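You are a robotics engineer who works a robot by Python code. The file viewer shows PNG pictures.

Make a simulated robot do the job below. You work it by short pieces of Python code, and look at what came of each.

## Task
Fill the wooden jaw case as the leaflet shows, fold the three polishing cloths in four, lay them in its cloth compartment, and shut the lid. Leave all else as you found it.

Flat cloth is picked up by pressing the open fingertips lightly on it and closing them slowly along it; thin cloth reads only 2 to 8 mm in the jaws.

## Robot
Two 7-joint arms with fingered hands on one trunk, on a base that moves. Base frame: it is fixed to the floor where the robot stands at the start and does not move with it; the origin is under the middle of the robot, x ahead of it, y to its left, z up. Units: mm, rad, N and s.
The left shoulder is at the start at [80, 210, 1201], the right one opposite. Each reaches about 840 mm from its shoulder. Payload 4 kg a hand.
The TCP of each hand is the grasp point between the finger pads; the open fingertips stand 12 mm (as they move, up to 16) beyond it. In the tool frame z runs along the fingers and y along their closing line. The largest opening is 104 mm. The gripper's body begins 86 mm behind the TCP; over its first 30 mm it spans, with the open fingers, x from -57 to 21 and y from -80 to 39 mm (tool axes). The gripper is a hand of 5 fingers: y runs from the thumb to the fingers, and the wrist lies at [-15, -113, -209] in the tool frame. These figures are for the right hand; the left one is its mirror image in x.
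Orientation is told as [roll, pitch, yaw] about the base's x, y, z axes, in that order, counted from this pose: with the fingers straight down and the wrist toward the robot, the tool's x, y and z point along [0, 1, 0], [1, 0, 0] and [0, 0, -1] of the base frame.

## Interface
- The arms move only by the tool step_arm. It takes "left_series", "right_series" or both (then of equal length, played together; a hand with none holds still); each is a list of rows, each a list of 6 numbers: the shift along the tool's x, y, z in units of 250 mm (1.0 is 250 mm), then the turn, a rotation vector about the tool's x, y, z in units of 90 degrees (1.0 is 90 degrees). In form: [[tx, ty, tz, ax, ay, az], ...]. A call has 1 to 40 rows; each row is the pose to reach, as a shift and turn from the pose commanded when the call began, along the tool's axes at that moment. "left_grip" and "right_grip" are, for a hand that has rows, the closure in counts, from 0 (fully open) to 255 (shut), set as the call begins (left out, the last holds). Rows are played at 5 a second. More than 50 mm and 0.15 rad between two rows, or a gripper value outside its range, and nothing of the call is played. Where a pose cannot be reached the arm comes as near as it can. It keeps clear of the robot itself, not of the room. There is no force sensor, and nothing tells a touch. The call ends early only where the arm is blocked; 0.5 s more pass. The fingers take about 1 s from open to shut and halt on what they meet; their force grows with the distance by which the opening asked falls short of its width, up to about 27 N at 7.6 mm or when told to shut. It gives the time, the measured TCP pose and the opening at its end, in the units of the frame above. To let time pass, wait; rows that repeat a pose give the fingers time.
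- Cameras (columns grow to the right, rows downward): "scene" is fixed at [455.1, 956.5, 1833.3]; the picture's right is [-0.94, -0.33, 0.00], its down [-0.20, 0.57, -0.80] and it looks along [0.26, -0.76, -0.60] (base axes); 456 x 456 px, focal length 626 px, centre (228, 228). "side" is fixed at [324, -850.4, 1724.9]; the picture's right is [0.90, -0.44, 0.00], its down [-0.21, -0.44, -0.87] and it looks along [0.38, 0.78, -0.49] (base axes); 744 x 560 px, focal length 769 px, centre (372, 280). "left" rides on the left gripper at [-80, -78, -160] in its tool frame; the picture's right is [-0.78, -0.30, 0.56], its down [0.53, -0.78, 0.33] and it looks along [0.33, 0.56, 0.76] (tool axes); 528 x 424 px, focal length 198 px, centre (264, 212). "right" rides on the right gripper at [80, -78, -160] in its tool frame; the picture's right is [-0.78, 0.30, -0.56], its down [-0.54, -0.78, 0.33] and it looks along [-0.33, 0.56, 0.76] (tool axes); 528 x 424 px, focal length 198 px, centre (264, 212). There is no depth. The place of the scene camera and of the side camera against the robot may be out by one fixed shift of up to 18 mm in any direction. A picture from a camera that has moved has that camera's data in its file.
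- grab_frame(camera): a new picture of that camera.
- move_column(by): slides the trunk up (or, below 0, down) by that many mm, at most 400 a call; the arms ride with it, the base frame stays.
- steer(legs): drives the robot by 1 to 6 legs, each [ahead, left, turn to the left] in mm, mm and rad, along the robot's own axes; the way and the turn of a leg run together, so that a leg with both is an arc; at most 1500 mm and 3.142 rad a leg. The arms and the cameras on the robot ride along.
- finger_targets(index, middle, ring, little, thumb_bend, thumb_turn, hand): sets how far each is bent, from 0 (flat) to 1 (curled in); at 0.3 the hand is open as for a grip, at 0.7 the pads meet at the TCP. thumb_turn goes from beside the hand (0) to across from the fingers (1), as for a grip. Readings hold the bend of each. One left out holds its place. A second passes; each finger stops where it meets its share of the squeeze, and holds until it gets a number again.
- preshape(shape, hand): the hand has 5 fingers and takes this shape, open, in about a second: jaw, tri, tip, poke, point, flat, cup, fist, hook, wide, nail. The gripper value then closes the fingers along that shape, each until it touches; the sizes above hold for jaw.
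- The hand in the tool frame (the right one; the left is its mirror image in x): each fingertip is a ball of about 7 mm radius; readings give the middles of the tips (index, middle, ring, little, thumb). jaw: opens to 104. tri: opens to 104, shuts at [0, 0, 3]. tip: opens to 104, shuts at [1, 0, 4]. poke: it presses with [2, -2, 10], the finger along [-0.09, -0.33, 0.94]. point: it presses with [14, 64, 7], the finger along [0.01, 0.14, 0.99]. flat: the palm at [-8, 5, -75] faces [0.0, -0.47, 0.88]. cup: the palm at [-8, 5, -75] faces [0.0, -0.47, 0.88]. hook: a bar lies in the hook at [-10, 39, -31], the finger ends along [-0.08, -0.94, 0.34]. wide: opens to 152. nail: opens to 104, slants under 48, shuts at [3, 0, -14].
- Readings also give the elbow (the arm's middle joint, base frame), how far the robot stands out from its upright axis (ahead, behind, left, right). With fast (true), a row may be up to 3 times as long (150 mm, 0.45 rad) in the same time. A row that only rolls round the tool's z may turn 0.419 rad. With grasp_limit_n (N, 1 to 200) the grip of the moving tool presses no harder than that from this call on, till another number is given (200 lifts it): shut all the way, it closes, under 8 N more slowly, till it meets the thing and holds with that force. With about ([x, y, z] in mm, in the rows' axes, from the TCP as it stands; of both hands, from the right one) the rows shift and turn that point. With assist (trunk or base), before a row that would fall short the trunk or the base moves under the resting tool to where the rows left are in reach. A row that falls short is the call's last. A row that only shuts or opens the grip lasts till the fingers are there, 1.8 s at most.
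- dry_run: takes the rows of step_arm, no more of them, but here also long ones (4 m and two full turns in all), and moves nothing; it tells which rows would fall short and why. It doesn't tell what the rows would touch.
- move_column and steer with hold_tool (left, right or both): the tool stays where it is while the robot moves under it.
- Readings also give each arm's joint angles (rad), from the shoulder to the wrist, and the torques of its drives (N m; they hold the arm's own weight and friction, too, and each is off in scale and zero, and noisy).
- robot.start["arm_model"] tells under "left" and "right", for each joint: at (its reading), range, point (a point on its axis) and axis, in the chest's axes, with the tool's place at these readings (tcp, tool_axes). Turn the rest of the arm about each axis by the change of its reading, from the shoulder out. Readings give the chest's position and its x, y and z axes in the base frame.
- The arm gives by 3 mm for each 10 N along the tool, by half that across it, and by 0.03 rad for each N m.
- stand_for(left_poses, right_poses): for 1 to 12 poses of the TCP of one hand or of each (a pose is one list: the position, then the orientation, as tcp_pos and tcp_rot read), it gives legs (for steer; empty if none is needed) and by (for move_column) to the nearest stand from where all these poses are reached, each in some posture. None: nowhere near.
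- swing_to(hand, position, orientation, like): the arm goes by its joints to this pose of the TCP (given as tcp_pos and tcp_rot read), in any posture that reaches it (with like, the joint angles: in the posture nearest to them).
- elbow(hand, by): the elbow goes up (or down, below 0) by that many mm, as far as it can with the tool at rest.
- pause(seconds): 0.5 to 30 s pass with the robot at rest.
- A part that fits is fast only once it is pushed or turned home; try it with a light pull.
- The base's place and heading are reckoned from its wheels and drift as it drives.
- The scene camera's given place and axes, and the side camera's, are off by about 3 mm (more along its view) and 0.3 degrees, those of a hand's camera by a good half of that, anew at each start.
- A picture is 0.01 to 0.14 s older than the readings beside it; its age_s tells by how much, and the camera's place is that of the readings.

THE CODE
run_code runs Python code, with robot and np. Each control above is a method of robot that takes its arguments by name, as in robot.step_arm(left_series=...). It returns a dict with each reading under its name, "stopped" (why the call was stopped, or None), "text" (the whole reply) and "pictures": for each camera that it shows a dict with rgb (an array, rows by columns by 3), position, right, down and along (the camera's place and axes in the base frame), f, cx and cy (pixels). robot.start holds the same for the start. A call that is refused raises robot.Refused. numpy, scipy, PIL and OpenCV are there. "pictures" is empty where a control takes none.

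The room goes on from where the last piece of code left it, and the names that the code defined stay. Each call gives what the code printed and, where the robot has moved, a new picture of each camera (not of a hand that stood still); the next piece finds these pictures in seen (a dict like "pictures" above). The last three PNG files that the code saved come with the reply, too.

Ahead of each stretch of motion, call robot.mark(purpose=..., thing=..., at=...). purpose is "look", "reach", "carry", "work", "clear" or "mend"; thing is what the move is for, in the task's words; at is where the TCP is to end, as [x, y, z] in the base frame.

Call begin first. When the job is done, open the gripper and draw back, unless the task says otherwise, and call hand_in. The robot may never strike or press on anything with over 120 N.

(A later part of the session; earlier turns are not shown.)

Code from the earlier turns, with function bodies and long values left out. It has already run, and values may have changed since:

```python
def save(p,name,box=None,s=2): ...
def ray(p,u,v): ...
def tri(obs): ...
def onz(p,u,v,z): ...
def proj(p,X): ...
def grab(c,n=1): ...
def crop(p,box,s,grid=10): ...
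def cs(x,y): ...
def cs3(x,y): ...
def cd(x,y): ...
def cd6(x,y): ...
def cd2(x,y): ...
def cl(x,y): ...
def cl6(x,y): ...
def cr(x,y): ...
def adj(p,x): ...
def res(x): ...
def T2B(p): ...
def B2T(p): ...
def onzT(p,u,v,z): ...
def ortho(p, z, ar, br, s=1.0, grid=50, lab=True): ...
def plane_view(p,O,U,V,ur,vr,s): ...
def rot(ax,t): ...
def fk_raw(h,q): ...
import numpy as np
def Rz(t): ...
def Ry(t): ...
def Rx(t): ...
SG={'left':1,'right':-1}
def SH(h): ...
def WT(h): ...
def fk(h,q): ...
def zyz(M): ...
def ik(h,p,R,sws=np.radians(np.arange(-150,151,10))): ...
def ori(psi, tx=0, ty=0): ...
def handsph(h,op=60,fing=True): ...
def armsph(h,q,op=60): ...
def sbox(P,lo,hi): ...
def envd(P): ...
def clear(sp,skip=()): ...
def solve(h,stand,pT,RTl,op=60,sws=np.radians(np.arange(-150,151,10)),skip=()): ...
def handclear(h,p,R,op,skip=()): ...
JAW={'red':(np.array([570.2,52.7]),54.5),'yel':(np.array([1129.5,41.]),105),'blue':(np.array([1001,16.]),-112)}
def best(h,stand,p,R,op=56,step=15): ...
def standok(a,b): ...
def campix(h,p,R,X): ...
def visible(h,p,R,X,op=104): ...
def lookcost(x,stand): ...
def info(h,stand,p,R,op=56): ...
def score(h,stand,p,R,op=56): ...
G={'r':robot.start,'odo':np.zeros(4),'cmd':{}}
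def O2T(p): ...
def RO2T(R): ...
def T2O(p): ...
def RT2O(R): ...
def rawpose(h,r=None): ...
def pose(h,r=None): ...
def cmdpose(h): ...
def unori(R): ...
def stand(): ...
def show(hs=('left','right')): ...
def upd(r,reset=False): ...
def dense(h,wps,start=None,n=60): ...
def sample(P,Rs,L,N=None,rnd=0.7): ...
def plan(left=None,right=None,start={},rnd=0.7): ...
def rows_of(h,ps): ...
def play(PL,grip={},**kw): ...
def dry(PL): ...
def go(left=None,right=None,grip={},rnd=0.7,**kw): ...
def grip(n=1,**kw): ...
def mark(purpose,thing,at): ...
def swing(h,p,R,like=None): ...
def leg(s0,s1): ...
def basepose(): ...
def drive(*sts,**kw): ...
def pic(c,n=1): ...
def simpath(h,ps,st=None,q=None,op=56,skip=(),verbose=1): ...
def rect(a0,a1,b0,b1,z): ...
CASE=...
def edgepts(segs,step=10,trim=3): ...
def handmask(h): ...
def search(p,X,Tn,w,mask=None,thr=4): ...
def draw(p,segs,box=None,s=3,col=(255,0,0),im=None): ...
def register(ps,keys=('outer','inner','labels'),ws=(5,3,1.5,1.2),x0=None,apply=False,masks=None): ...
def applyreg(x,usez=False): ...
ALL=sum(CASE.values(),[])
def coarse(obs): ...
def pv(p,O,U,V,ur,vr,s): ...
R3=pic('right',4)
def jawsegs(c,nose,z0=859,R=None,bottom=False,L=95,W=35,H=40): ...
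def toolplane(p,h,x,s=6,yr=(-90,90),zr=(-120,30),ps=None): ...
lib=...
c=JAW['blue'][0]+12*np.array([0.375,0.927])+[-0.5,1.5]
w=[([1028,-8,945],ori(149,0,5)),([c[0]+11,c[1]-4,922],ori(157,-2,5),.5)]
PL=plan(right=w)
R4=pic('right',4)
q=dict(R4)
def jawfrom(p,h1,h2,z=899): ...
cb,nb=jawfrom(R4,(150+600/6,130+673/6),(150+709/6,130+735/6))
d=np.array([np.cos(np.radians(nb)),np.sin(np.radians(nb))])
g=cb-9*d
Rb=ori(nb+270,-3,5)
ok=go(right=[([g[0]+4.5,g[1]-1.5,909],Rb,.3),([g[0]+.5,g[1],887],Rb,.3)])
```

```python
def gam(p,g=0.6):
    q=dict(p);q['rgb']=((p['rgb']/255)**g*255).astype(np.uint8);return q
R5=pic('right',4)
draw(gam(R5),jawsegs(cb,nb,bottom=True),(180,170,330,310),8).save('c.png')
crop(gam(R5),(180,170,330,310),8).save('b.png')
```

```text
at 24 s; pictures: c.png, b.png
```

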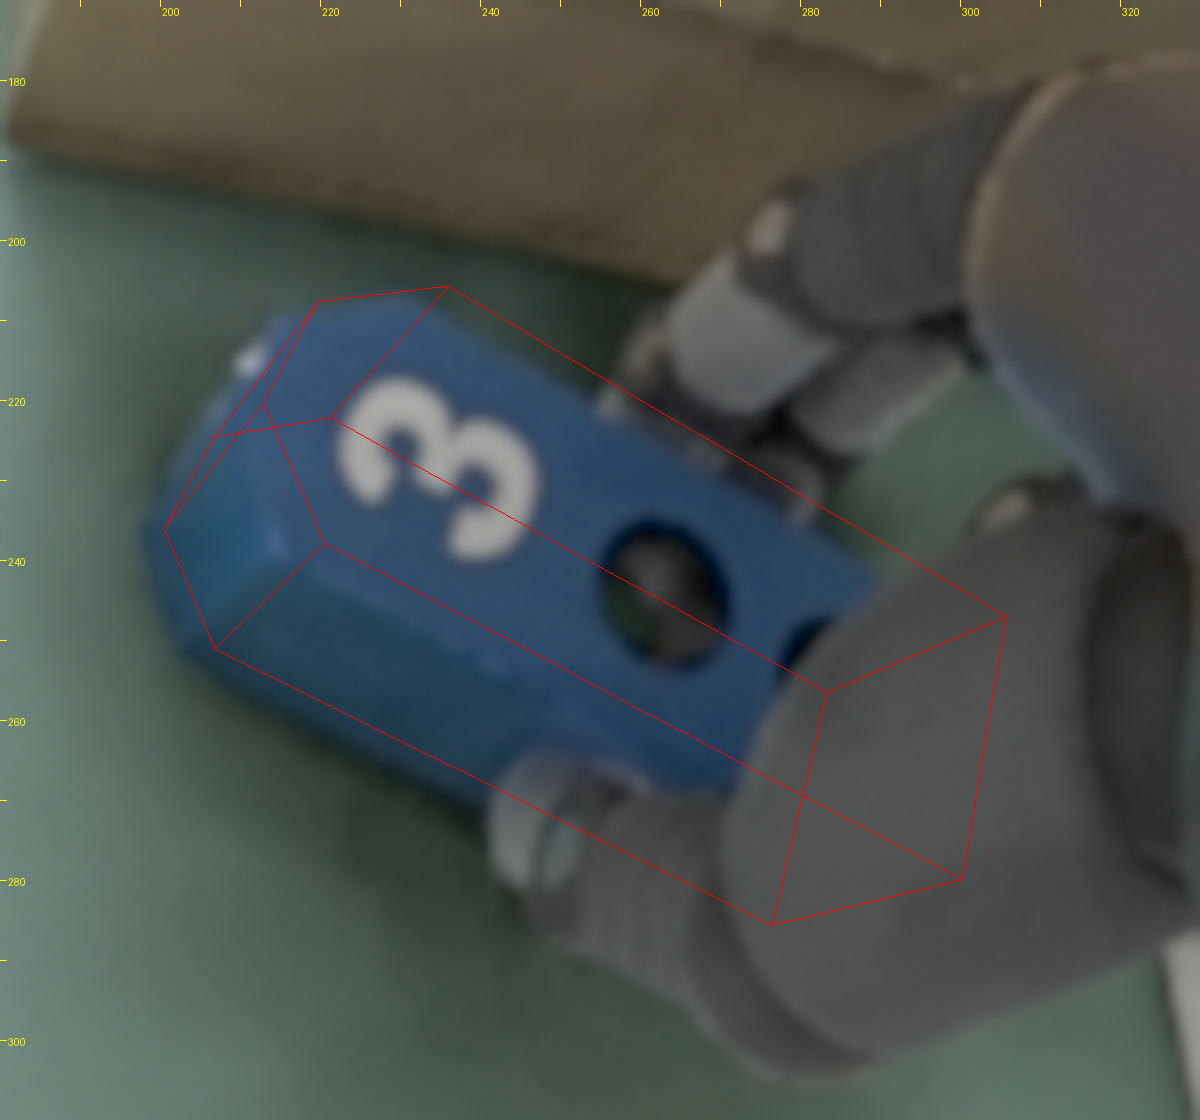

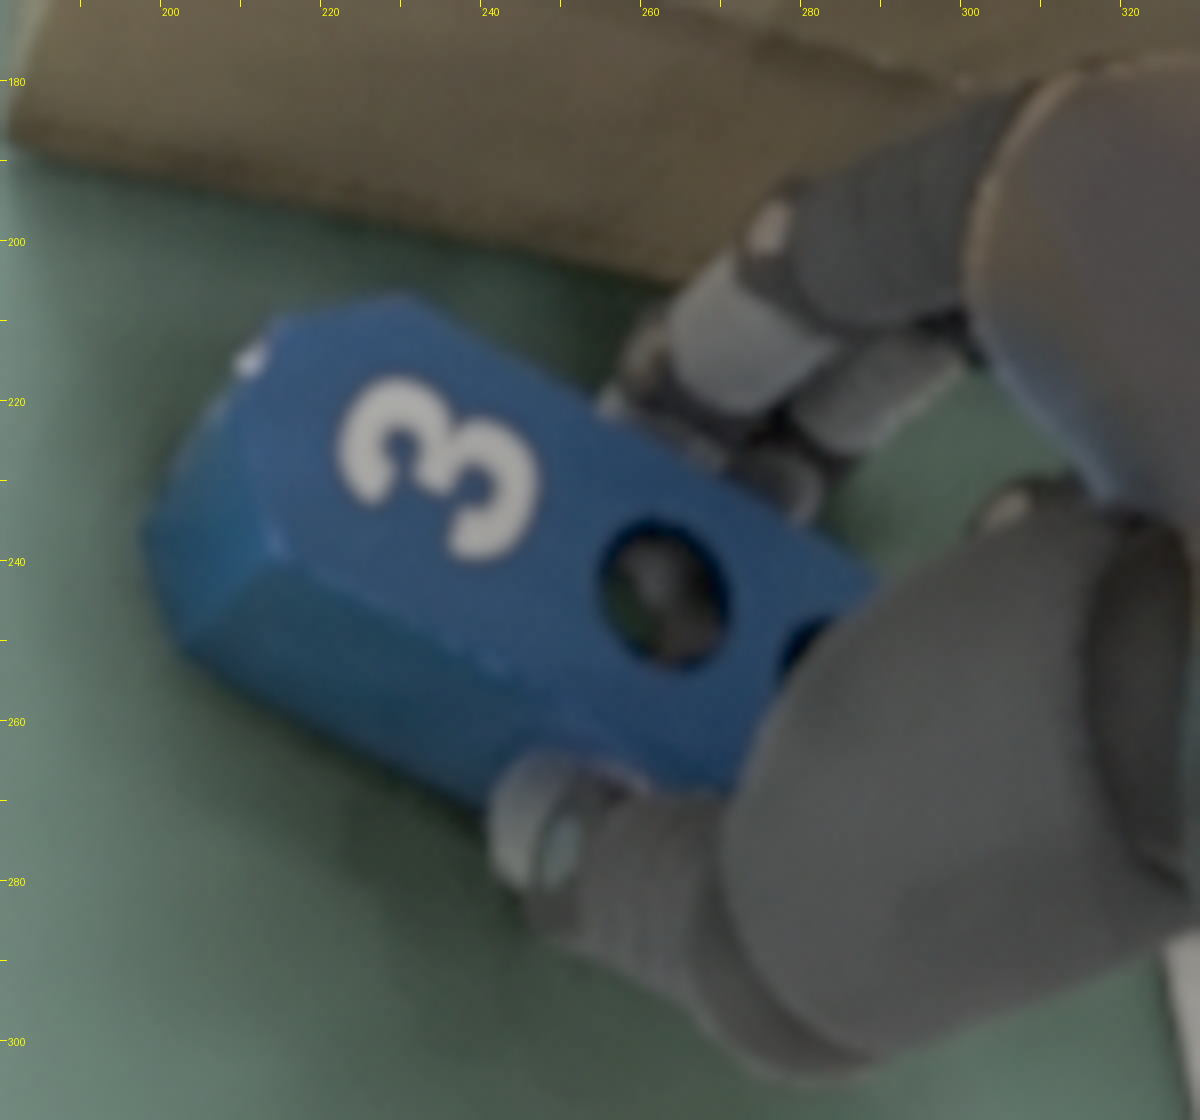

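```python
p0,R0=cmdpose('right')
Rs_=Rz(np.radians(-8))@R0
w=[([1012,24,905],R0,.4),([1026,-5,935],Rz(np.radians(-8))@R0,.6),([1035,-135,965],Rz(np.radians(-22))@R0),([930,-175,1000],Rz(np.radians(-22))@R0),([790,-110,1005],Rz(np.radians(-12))@R0),([755,80,990],Rs_),([755,85,915],Rs_,.7)]
PL=plan(right=w);q=simpath('right',PL['right'],op=30);dry(PL)
print(min(clear(np.array([[*(p+R@[x,0,z]),18] for x in(-25,0,40) for z in(-4,10)]),skip=('table',))[0] for p,R in PL['right']))
```

```text
jump at 8 [-0.74 -0.17  0.82  0.17 -0.12 -0.1  -0.04]
right rows 21 clear (6.9, 'wall', 28, 3) margin (-0.01, 1, 6) end sw 0 [ 0.13  0.45  0.    1.05  0.69 -1.3  -1.22]
['every row is in reach']
15.9
at 24 s; pictures: scene, side
```

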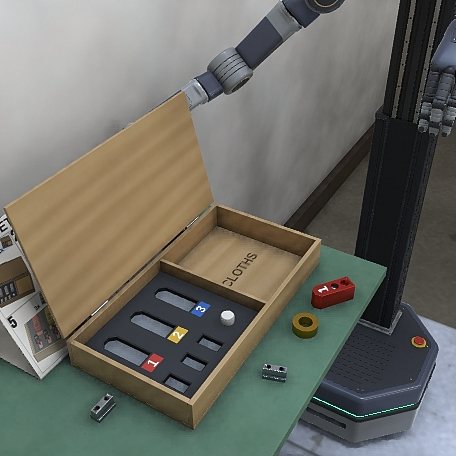

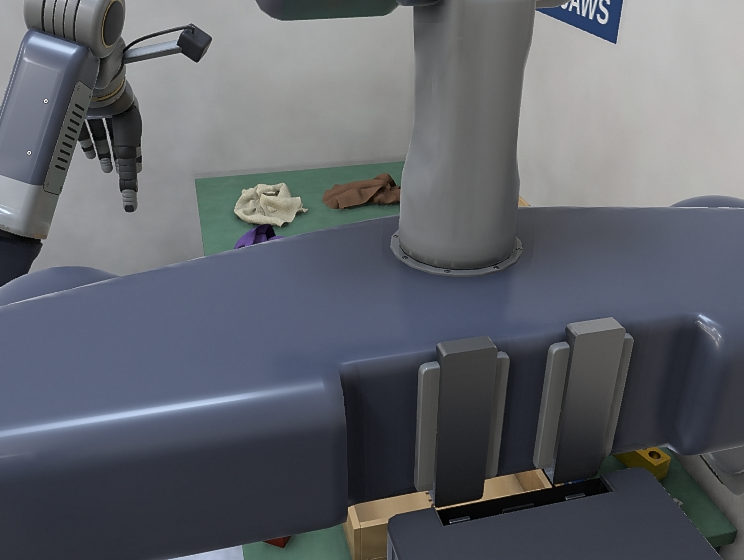

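```python
w=[([1012,24,905],R0,.4),([1026,-5,935],Rz(np.radians(-8))@R0,.6),([1035,-135,960],Rz(np.radians(-18))@R0,.8),([930,-155,995],Rz(np.radians(-14))@R0,.8),([790,-100,1000],Rz(np.radians(-10))@R0,.8),([755,80,990],Rs_),([755,85,912],Rs_,.7)]
PL=plan(right=w);q=simpath('right',PL['right'],op=30)
mark('carry','jaw 3 (blue)',[755,85,896])
play(PL);show(['right'])
R6=pic('right',3)
draw(gam(R6),ALL,None,2.5).save('c.png')
```

```text
jump at 10 [-0.77 -0.11  0.77  0.1  -0.08 -0.05 -0.01]
right rows 23 clear (5.9, 'wall', 28, 4) margin (-0.01, 6, 10) end sw 0 [ 0.13  0.45  0.    1.04  0.69 -1.29 -1.22]
right joints allow a turn about the tool's z of: [3.142, -1.047]
t 29.5 stopped None stand [ 620.3 -444.1   90.7 1395.1]
right [754.6  83.7 911.7] [148.2  -2.9   5.1] open 25.5 tri q [0.637, 0.576, -0.932, 1.047, 1.103, -1.08, -1.04] elb [ 931. -251. 1137.]
at 29 s; pictures: scene, right, side, c.png
```

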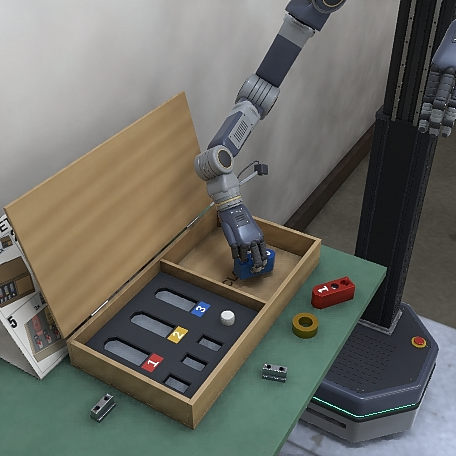

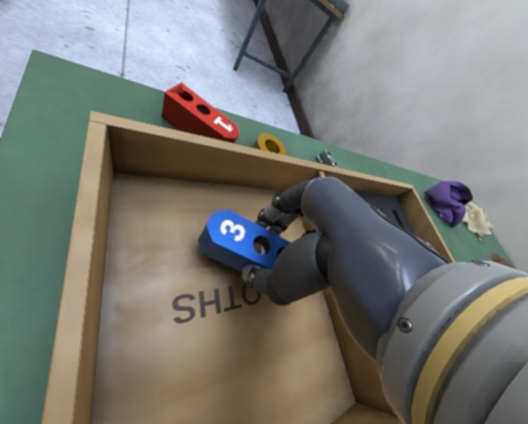

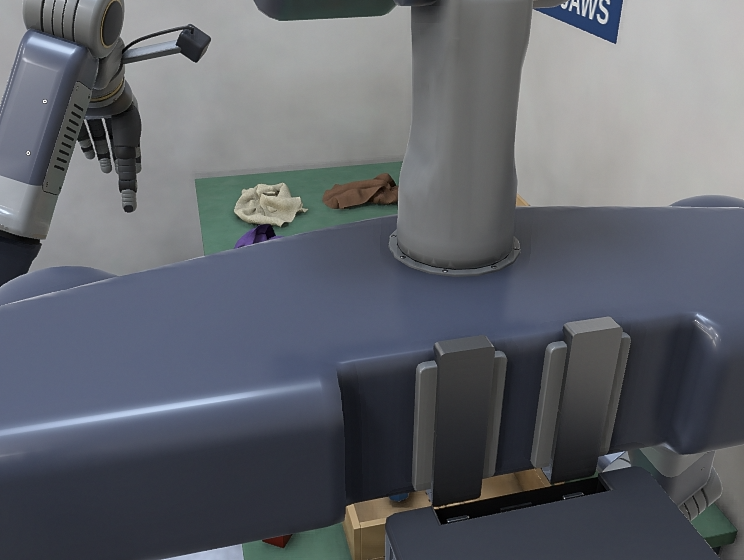

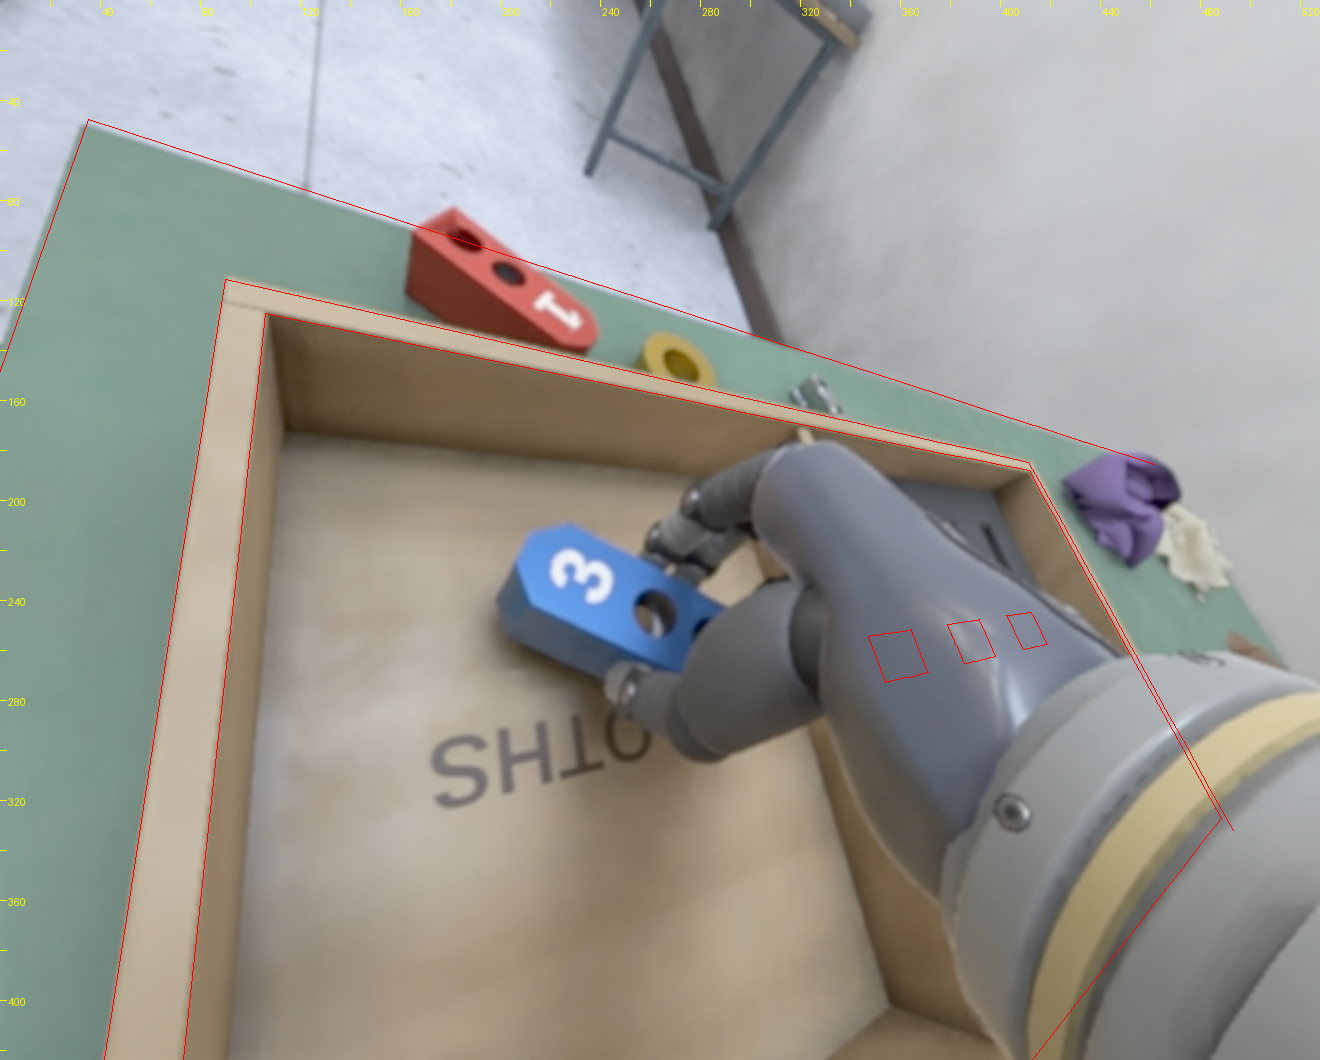

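```python
print([onzT(R6,285/2.5,430/2.5,z) for z in(866,869,872)])
p0,R0=cmdpose('right')
go(right=[([p0[0],p0[1],895.5],R0,.3)])
grip(right=120,n=1)
Rn=ori(114.8,0,-12)
w=[([755,85,975],R0),([790,-100,1000],ori(135,0,0)),([930,-150,985],ori(122,0,-8)),([1090,-100,950],Rn),([1110,-75,915],Rn,.6)]
PL=plan(right=w);simpath('right',PL['right'],op=40);dry(PL)
mark('reach','T-nut behind the lid',[1110,-75,880])
```

```text
[array([654.7, -38.5, 866. ]), array([656.7, -38.3, 869. ]), array([658.8, -38. , 872. ])]
right joints allow a turn about the tool's z of: [2.967, -0.873]
t 30.2 stopped None stand [ 620.3 -444.2   90.7 1395.2]
right [754.1  83.4 894.8] [148.2  -2.9   5.1] open 25.3 tri q [0.616, 0.569, -0.922, 0.991, 1.121, -1.045, -1.087] elb [ 929. -251. 1139.]
right joints allow a turn about the tool's z of: [2.967, -0.873]
t 31.7 stopped None stand [ 620.2 -444.6   90.7 1395.1]
right [753.1  83.8 893.7] [148.2  -2.9   5.1] open 54.6 tri q [0.613, 0.569, -0.922, 0.988, 1.121, -1.044, -1.087] elb [ 928. -251. 1138.]
right rows 17 clear (25.9, 'lid', 5, 11) margin (0.41, 6, 9) end sw 0 [ 1.07  0.23  0.    1.36  0.64 -1.37 -1.62]
['every row is in reach']
at 32 s; pictures: scene, right, side
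```

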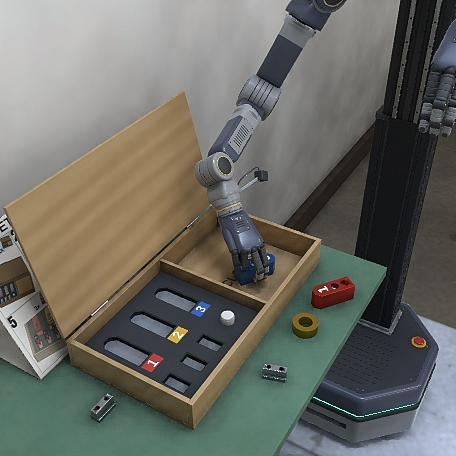

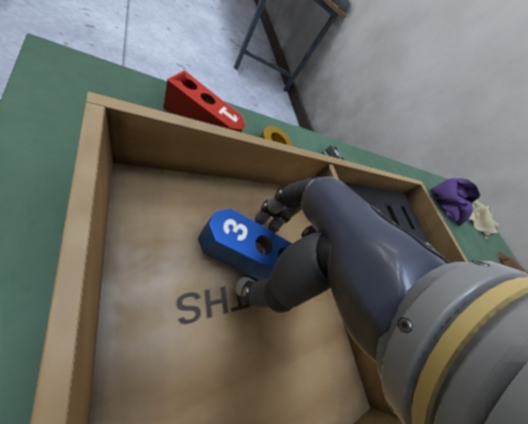

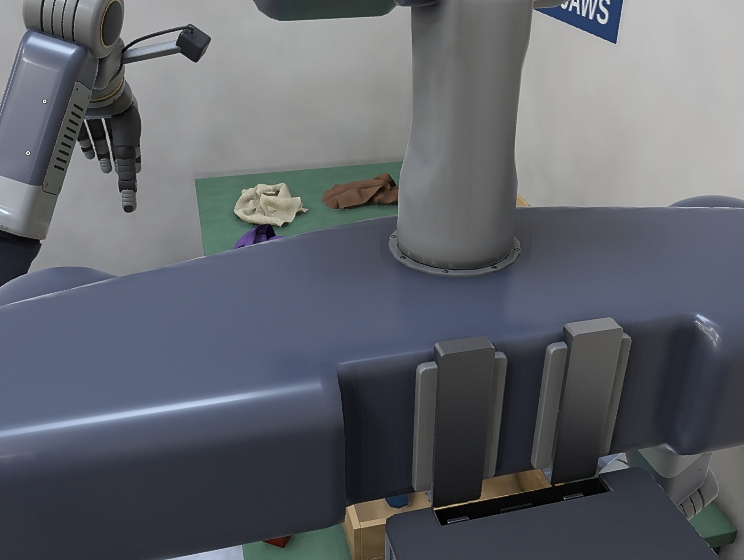

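```python
cr_,nr_=JAW['red'];Rr=ori(nr_-90)
wl=[([470,90,1200],ori(30)),([cr_[0],cr_[1],990],Rr),([cr_[0],cr_[1],935],Rr,.7)]
PLl=plan(left=wl);simpath('left',PLl['left'],op=60,verbose=1);dry(PLl)
PL=plan(left=wl,right=w)
# distance between the two arms on the way
def armgap(PL):
    st=stand();Rs=Rz(np.radians(st[2]));o=np.array([st[0],st[1],st[3]]);q={h:np.array(G['r'][h+'_joint angles']) for h in SG};out=[]
    for i in range(max(len(v) for v in PL.values())):
        sp={}
        for h in SG:
            if h in PL:
                p,R=PL[h][min(i,len(PL[h])-1)];so=ik(h,Rs.T@(p-o),Rs.T@R,np.radians(np.arange(-150,151,5)))
                if so:q[h]=min(so,key=lambda s:np.sum((s[2]-q[h])**2))[2]
            sp[h]=armsph(h,q[h],40)
        d=np.linalg.norm(sp['left'][:,None,:3]-sp['right'][None,:,:3],axis=-1)-sp['left'][:,None,3]-sp['right'][None,:,3];out.append(int(d.min()))
    return out
print(armgap(PL));dry(PL)
```

```text
left rows 20 clear (29.3, 'case', 4, 19) margin (0.03, 6, 0) end sw 45 [ 0.09  0.92 -0.92  0.59  1.33 -1.52 -1.92]
['every row is in reach']
[376, 379, 378, 356, 344, 335, 331, 329, 320, 308, 297, 302, 316, 324, 333, 335, 336, 336, 336, 336]
['every row is in reach']
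at 32 s; pictures: scene, side
```

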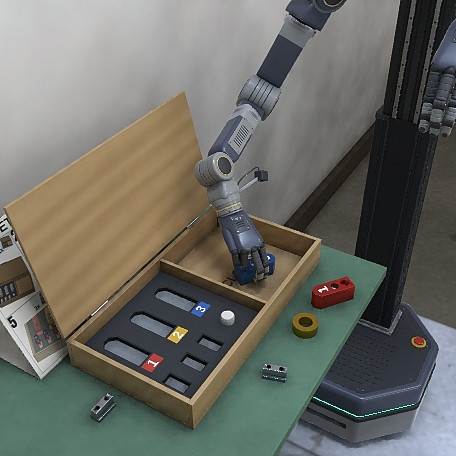

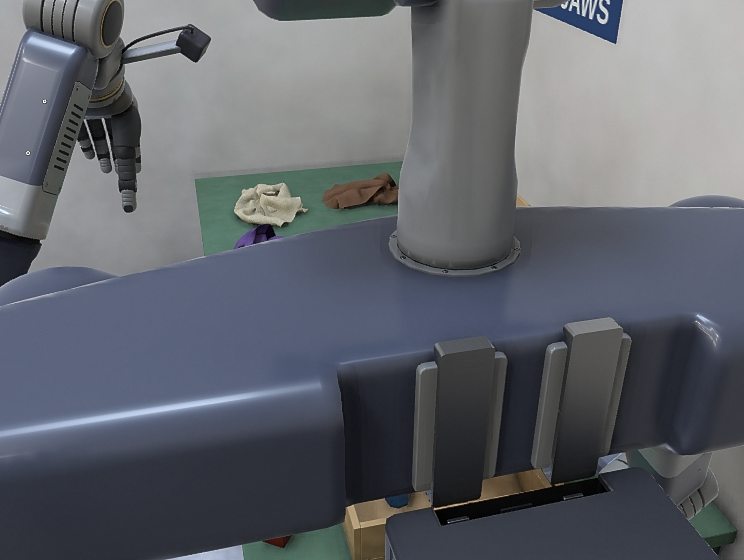

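```python
mark('reach','T-nut behind the lid and jaw 1 (red)',[1110,-75,880])
upd(robot.preshape(shape='tri',hand='left'))
play(PL,{'left':115,'right':145});show()
L7,R7=pic('left',3),pic('right',3)
def nutsegs(c,ang,z0=859,R=None):
    R=Rz(np.radians(ang)) if R is None else R;o=np.array([c[0],c[1],z0]);s=rect(-23,23,-7,7,25)+rect(-23,23,-10.5,10.5,0)+rect(-23,23,-10.5,10.5,8)
    return [(o+R@np.array(a),o+R@np.array(b)) for a,b in s]
draw(gam(R7),ALL+nutsegs((1110,-75),24.8)+jawsegs(*JAW['yel']),(120,110,380,340),5).save('a.png')
draw(gam(L7),ALL+jawsegs(*JAW['red'],bottom=True),(180,130,400,330),6).save('b.png')
```

```text
left joints allow a turn about the tool's z of: [0.349, -4.363] | right joints allow a turn about the tool's z of: [4.014, -2.443]
t 37.7 stopped None stand [ 621.5 -445.9   90.7 1394.1]
left [573.4  52.9 935.3] [-35.4   0.2  -0.1] open 57.1 tri q [0.087, 0.929, -0.927, 0.569, 1.339, -1.52, -1.923] elb [ 369. -143. 1206.]
right [1109.   -78.8  914. ] [114.9   0.4 -12.1] open 44.3 tri q [1.447, 0.239, -0.483, 1.37, 0.731, -1.307, -1.548] elb [ 884. -367. 1100.]
at 38 s; pictures: scene, right, left, side, a.png, b.png
```

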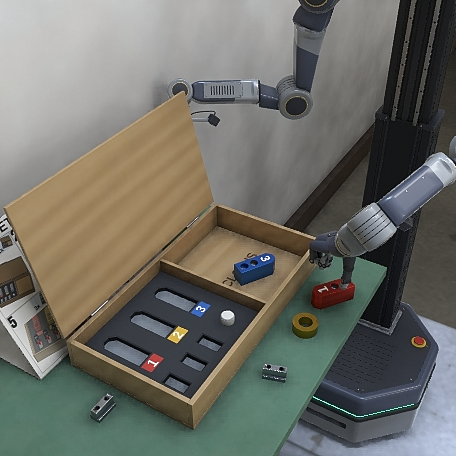

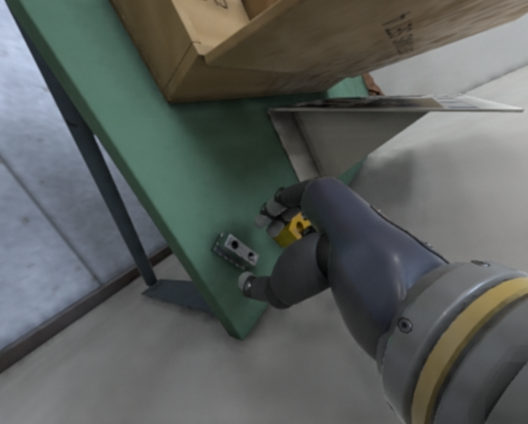

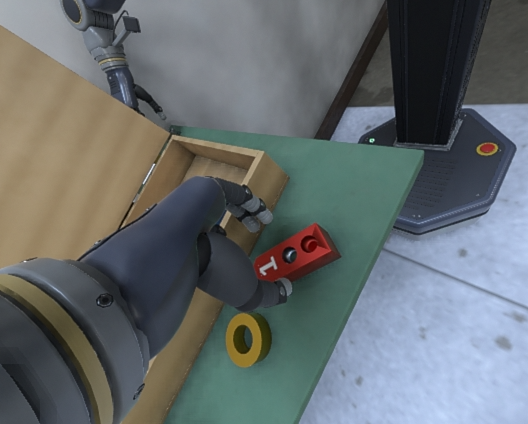

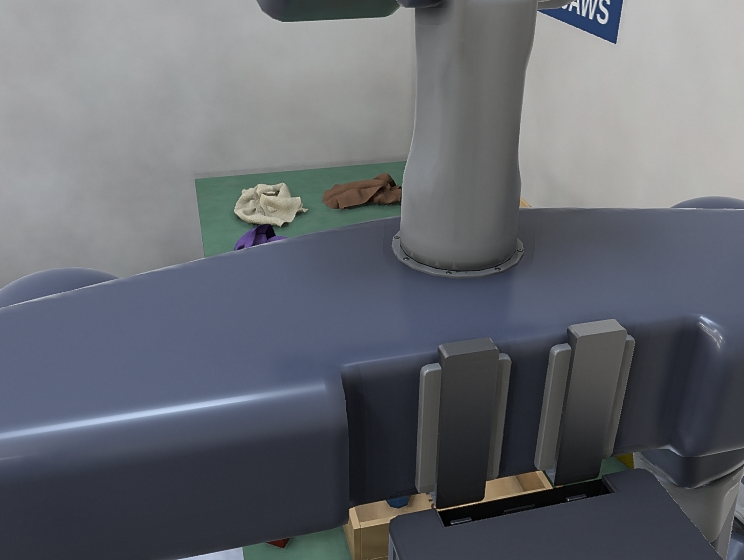

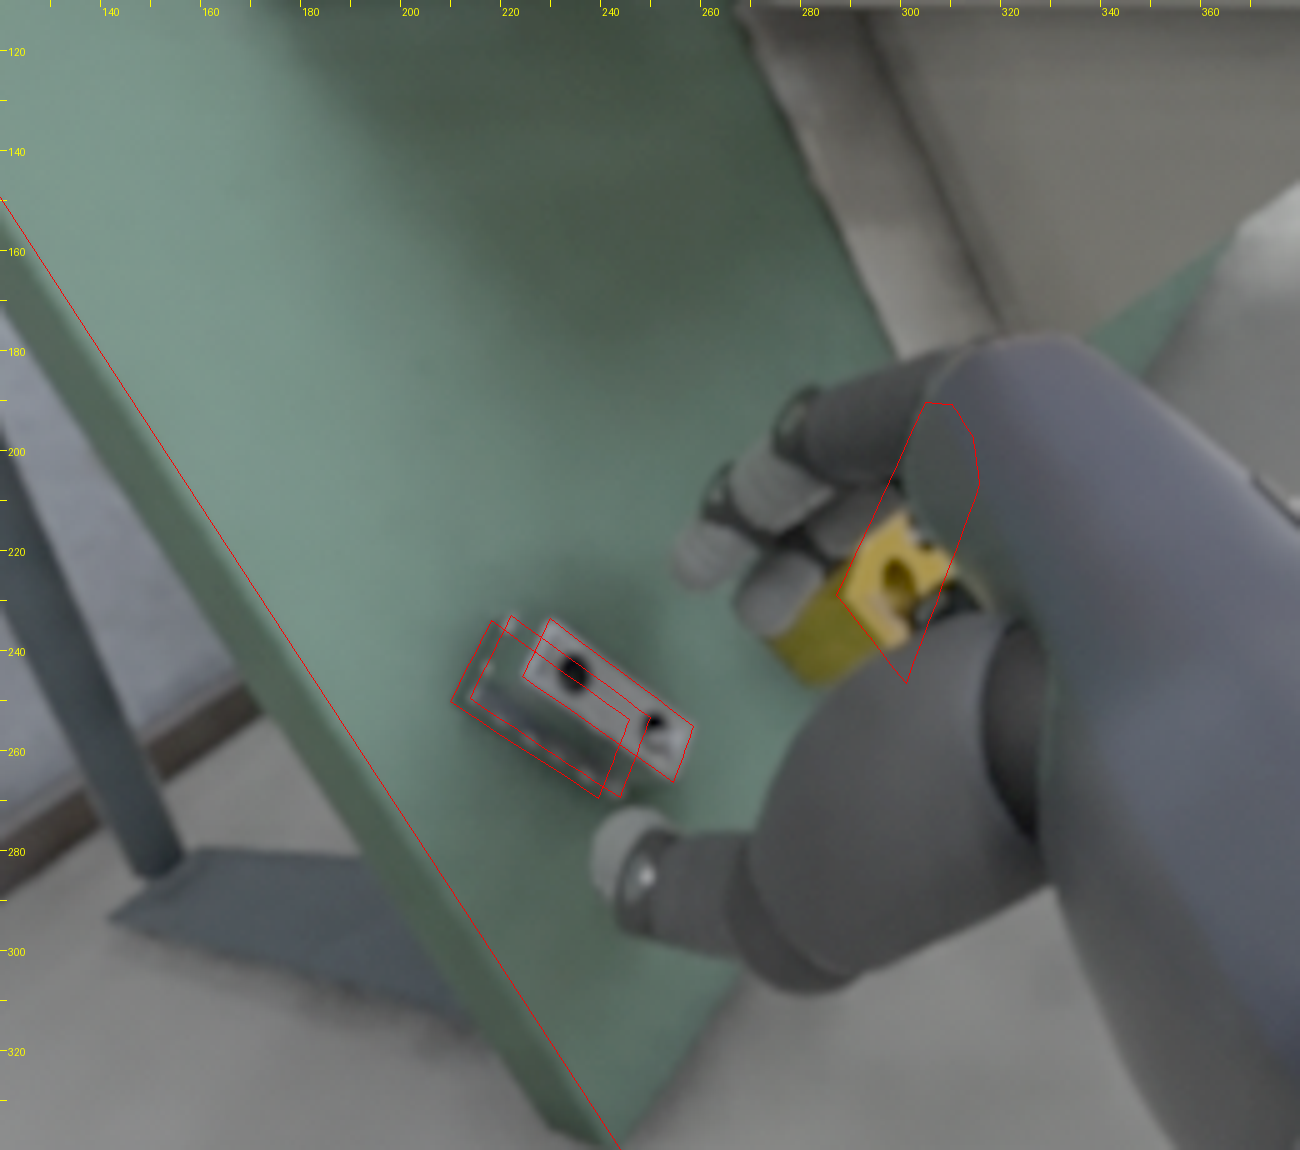

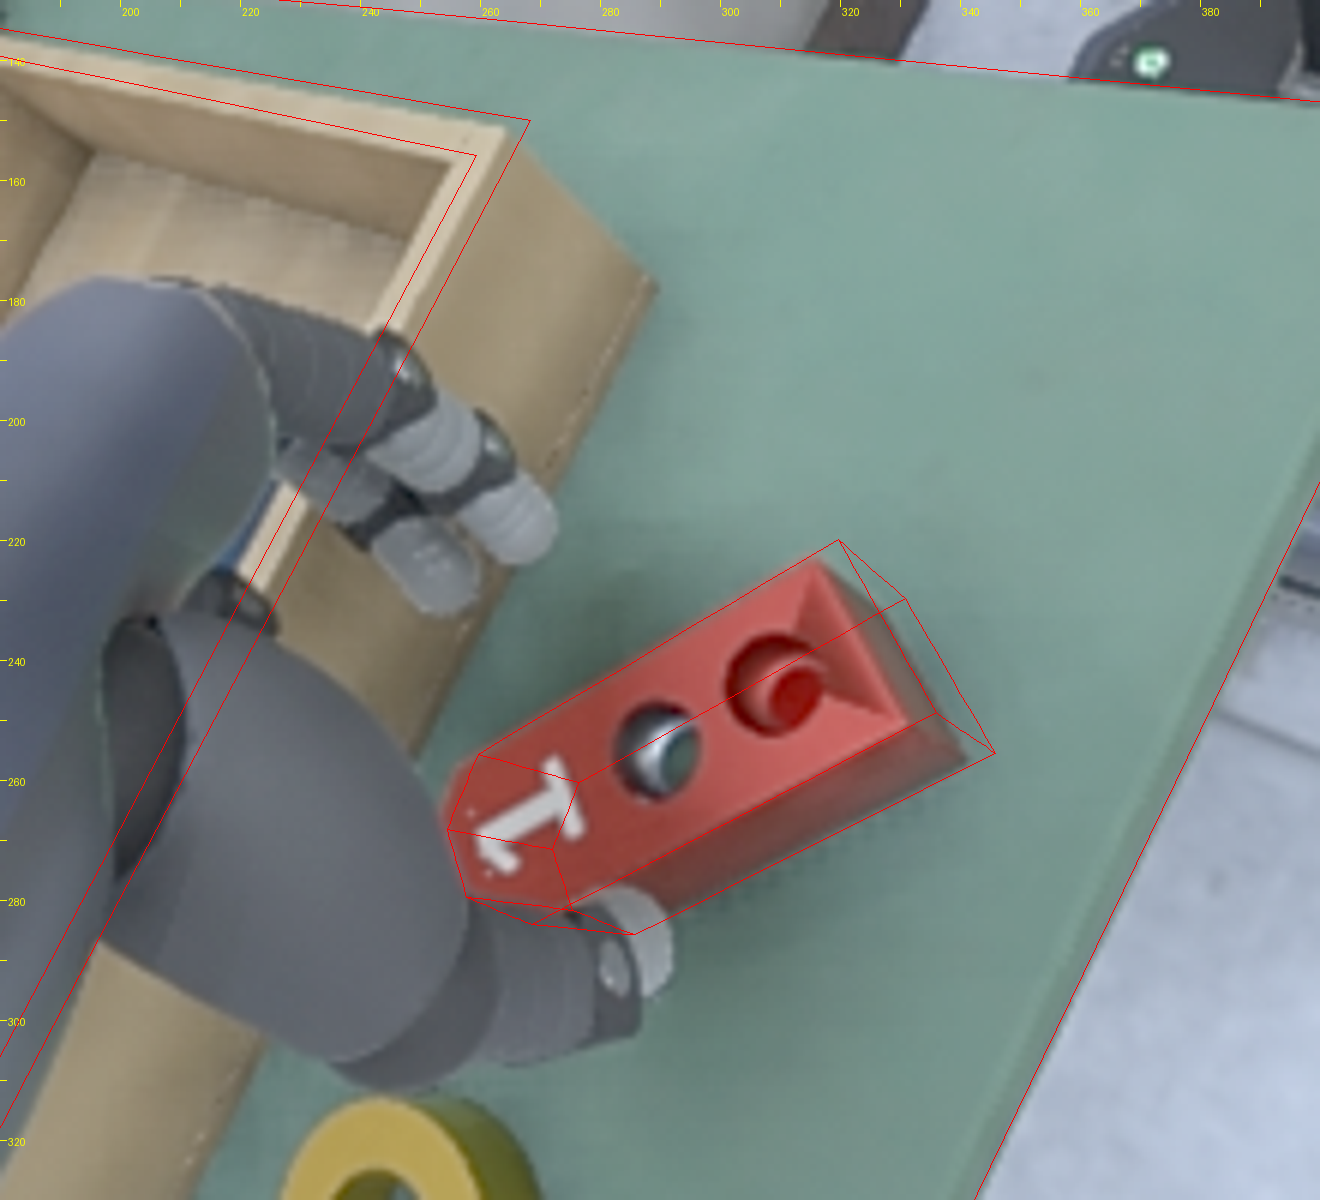

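```python
cr2,nr2=jawfrom(L7,(180+657/6,130+751/6),(180+775/6,130+685/6));print(cr2,nr2)
print(onzT(L7,180+815/6,130+557/6,899),onzT(L7,180+908/6,130+722/6,899),onzT(L7,180+966/6,130+762/6,859))
G['cmd']={}
Rr=ori(-35.5);Rn=ori(114.8,0,-12)
ok=go(left=[([cr2[0],cr2[1],889],Rr,.5)],right=[([1110,-75.5,880.5],Rn,.5)],grip={'right':165})
if ok:grip(left=255,right=255,n=2)
print(G['r']['left_fingertips'],G['r']['right_fingertips'])
L8,R8=pic('left',3),pic('right',3)
crop(gam(R8),(190,180,330,310),6).save('a.png');crop(gam(L8),(200,170,350,310),6).save('b.png')
```

```text
holes [569.9  52.6 899. ] [555.2  32.  899. ] 25.3
[572.514  56.263] 54.4886408922165
[559.3   8.4 899. ] [531.8  27.5 899. ] [532.4  28.1 859. ]
left joints allow a turn about the tool's z of: [0.0, -4.014] | right joints allow a turn about the tool's z of: [1.222, -2.269]
t 39.5 stopped None stand [ 621.6 -445.9   90.7 1394.1]
left [570.5  54.7 889.9] [-35.3   0.1   0.3] open 57.1 tri q [-0.031, 0.949, -0.88, 0.29, 1.367, -1.429, -2.103] elb [ 400. -134. 1210.]
right [1108.8  -76.   881.7] [114.9  -0.2 -12. ] open 37.8 tri q [1.428, 0.241, -0.476, 1.257, 0.759, -1.218, -1.618] elb [ 885. -364. 1100.]
left joints allow a turn about the tool's z of: [0.0, -4.014] | right joints allow a turn about the tool's z of: [1.222, -2.269]
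t 41.8 stopped None stand [ 621.6 -445.7   90.7 1394.1]
left [570.5  54.7 889.7] [-35.4   0.1   0.3] open 25.1 tri q [-0.031, 0.949, -0.881, 0.29, 1.367, -1.429, -2.103] elb [ 400. -134. 1210.]
right [1108.9  -76.   881.7] [114.9  -0.2 -12. ] open 8.3 tri q [1.428, 0.241, -0.476, 1.257, 0.759, -1.218, -1.618] elb [ 885. -364. 1100.]
[[-8.7, 20.1, 4.1], [8.0, 21.3, 3.9], [24.7, -7.3, -64.3], [35.9, -6.9, -68.7], [0.7, -23.3, 3.1]] [[7.4, 11.6, 4.5], [-5.9, 10.6, 2.7], [-24.8, -7.4, -62.0], [-36.2, -6.3, -67.9], [1.0, -11.7, 2.3]]
at 42 s; pictures: scene, right, left, side, a.png, b.png
```

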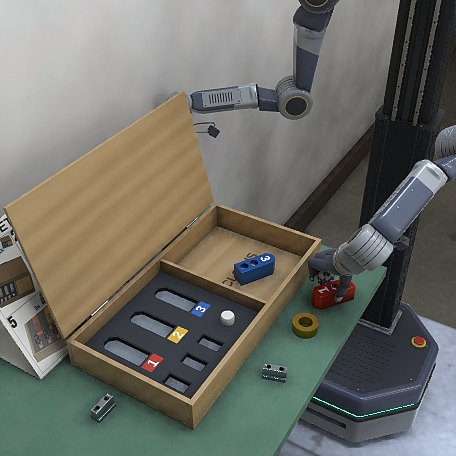

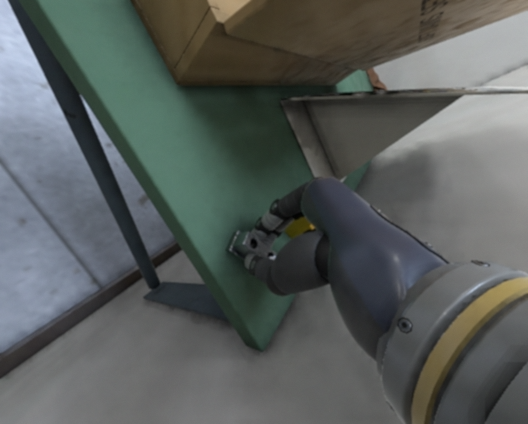

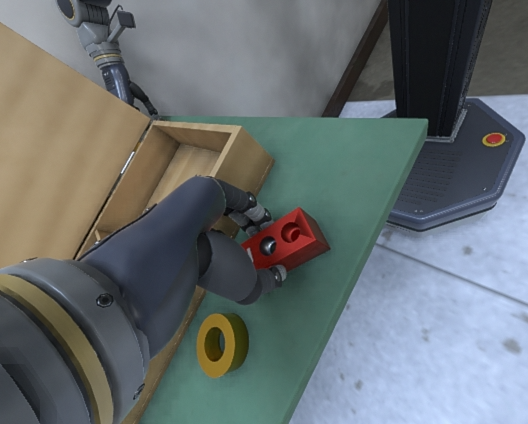

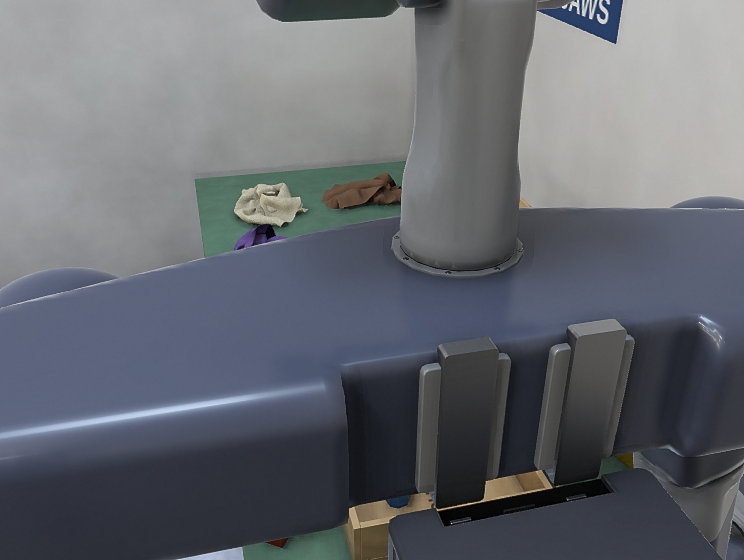

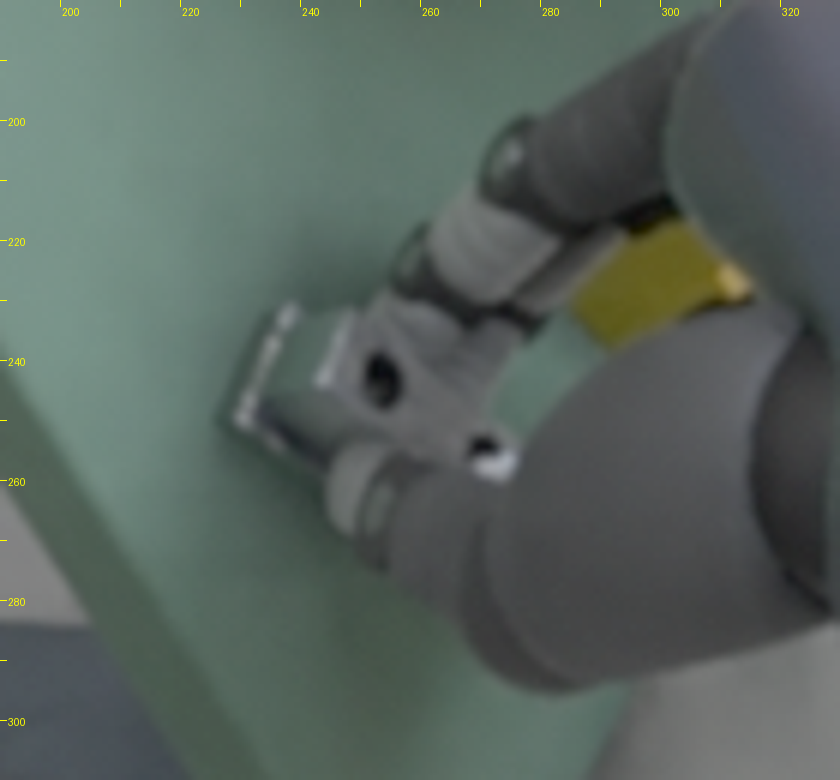

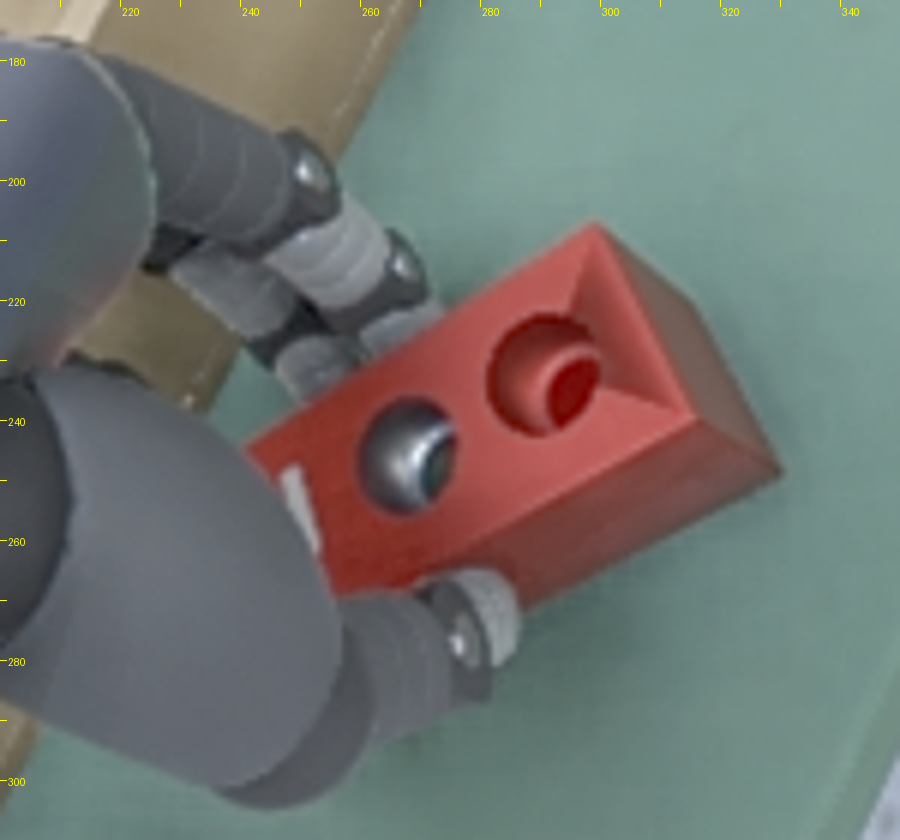

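```python
pl0,Rl0=cmdpose('left');pr0,Rr0=cmdpose('right')
wl=[([pl0[0],pl0[1],960],Rl0,.6),([470,40,1030],Rl0)]
Rst=Rz(np.radians(-15))@Rr0
w=[([1108,-78,935],Rr0,.7),([1060,-125,965],Rr0),([920,-125,975],Rz(.15)@Rr0),([760,-40,985],Rz(.1)@Rr0),([600,-45,965],Rst),([590,-48,900],Rst,.7),([590,-48,881.5],Rst,.3)]
PL={**plan(left=wl),**plan(right=w)}
simpath('right',PL['right'],op=20);simpath('left',PL['left'],op=30);print(armgap(PL));dry(PL)
```

```text
right rows 20 clear (9.9, 'table', 0, 19) margin (-0.01, 2, 14) end sw -84 [ 1.37 -0.95 -1.09  1.36 -1.28 -0.41  0.1 ]
left rows 8 clear (19.9, 'case', 5, 0) margin (0.2, 6, 7) end sw 45 [ 0.46  0.95 -0.98  0.98  1.37 -1.81 -1.81]
[338, 341, 341, 335, 331, 330, 326, 319, 310, 267, 226, 184, 144, 105, 68, 53, 66, 78, 86, 89]
Traceback (most recent call last):
  File "code34", line 7, in <module>
    simpath('right',PL['right'],op=20);simpath('left',PL['left'],op=30);print(armgap(PL));dry(PL)
                                                                                          ~~~^^^^
Refused: give rows for one hand, or as many for the one as for the other
at 42 s; pictures: none, as the robot has not moved
```

```python
def pad(PL):
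    N=max(len(v) for v in PL.values());return {h:v+[v[-1]]*(N-len(v)) for h,v in PL.items()}
wl=[([pl0[0],pl0[1],960],Rl0,.6),([385,40,1040],ori(0))]
Rst=Rz(np.radians(15))@Rr0
w=[([1108,-78,935],Rr0,.7),([1060,-122,965],Rr0),([920,-120,975],Rz(.35)@Rr0),([770,-10,985],Rz(.4)@Rr0),([600,15,970],Rst),([580,20,900],Rst,.7),([580,20,881.5],Rst,.3)]
PL=pad({**plan(left=wl),**plan(right=w)})
simpath('right',PL['right'],op=20);simpath('left',PL['left'],op=30);print(armgap(PL));dry(PL)
```

```text
jump at 4 [-0.5  -0.1   0.51  0.12 -0.03 -0.07 -0.05]
jump at 12 [ 0.42  0.02 -0.58 -0.04 -0.1   0.06  0.17]
right rows 21 clear (9.9, 'table', 0, 20) margin (0.29, 1, 3) end sw 24 [ 0.18  0.35 -1.11  1.28 -0.06 -0.85  0.27]
left rows 21 clear (19.9, 'case', 5, 0) margin (0.25, 6, 20) end sw 30 [ 0.74  0.76 -0.76  1.22  1.17 -1.76 -1.45]
[338, 342, 343, 340, 337, 336, 335, 338, 346, 351, 325, 286, 245, 204, 162, 124, 111, 115, 124, 131, 133]
['every row is in reach']
at 42 s; pictures: scene, side
```

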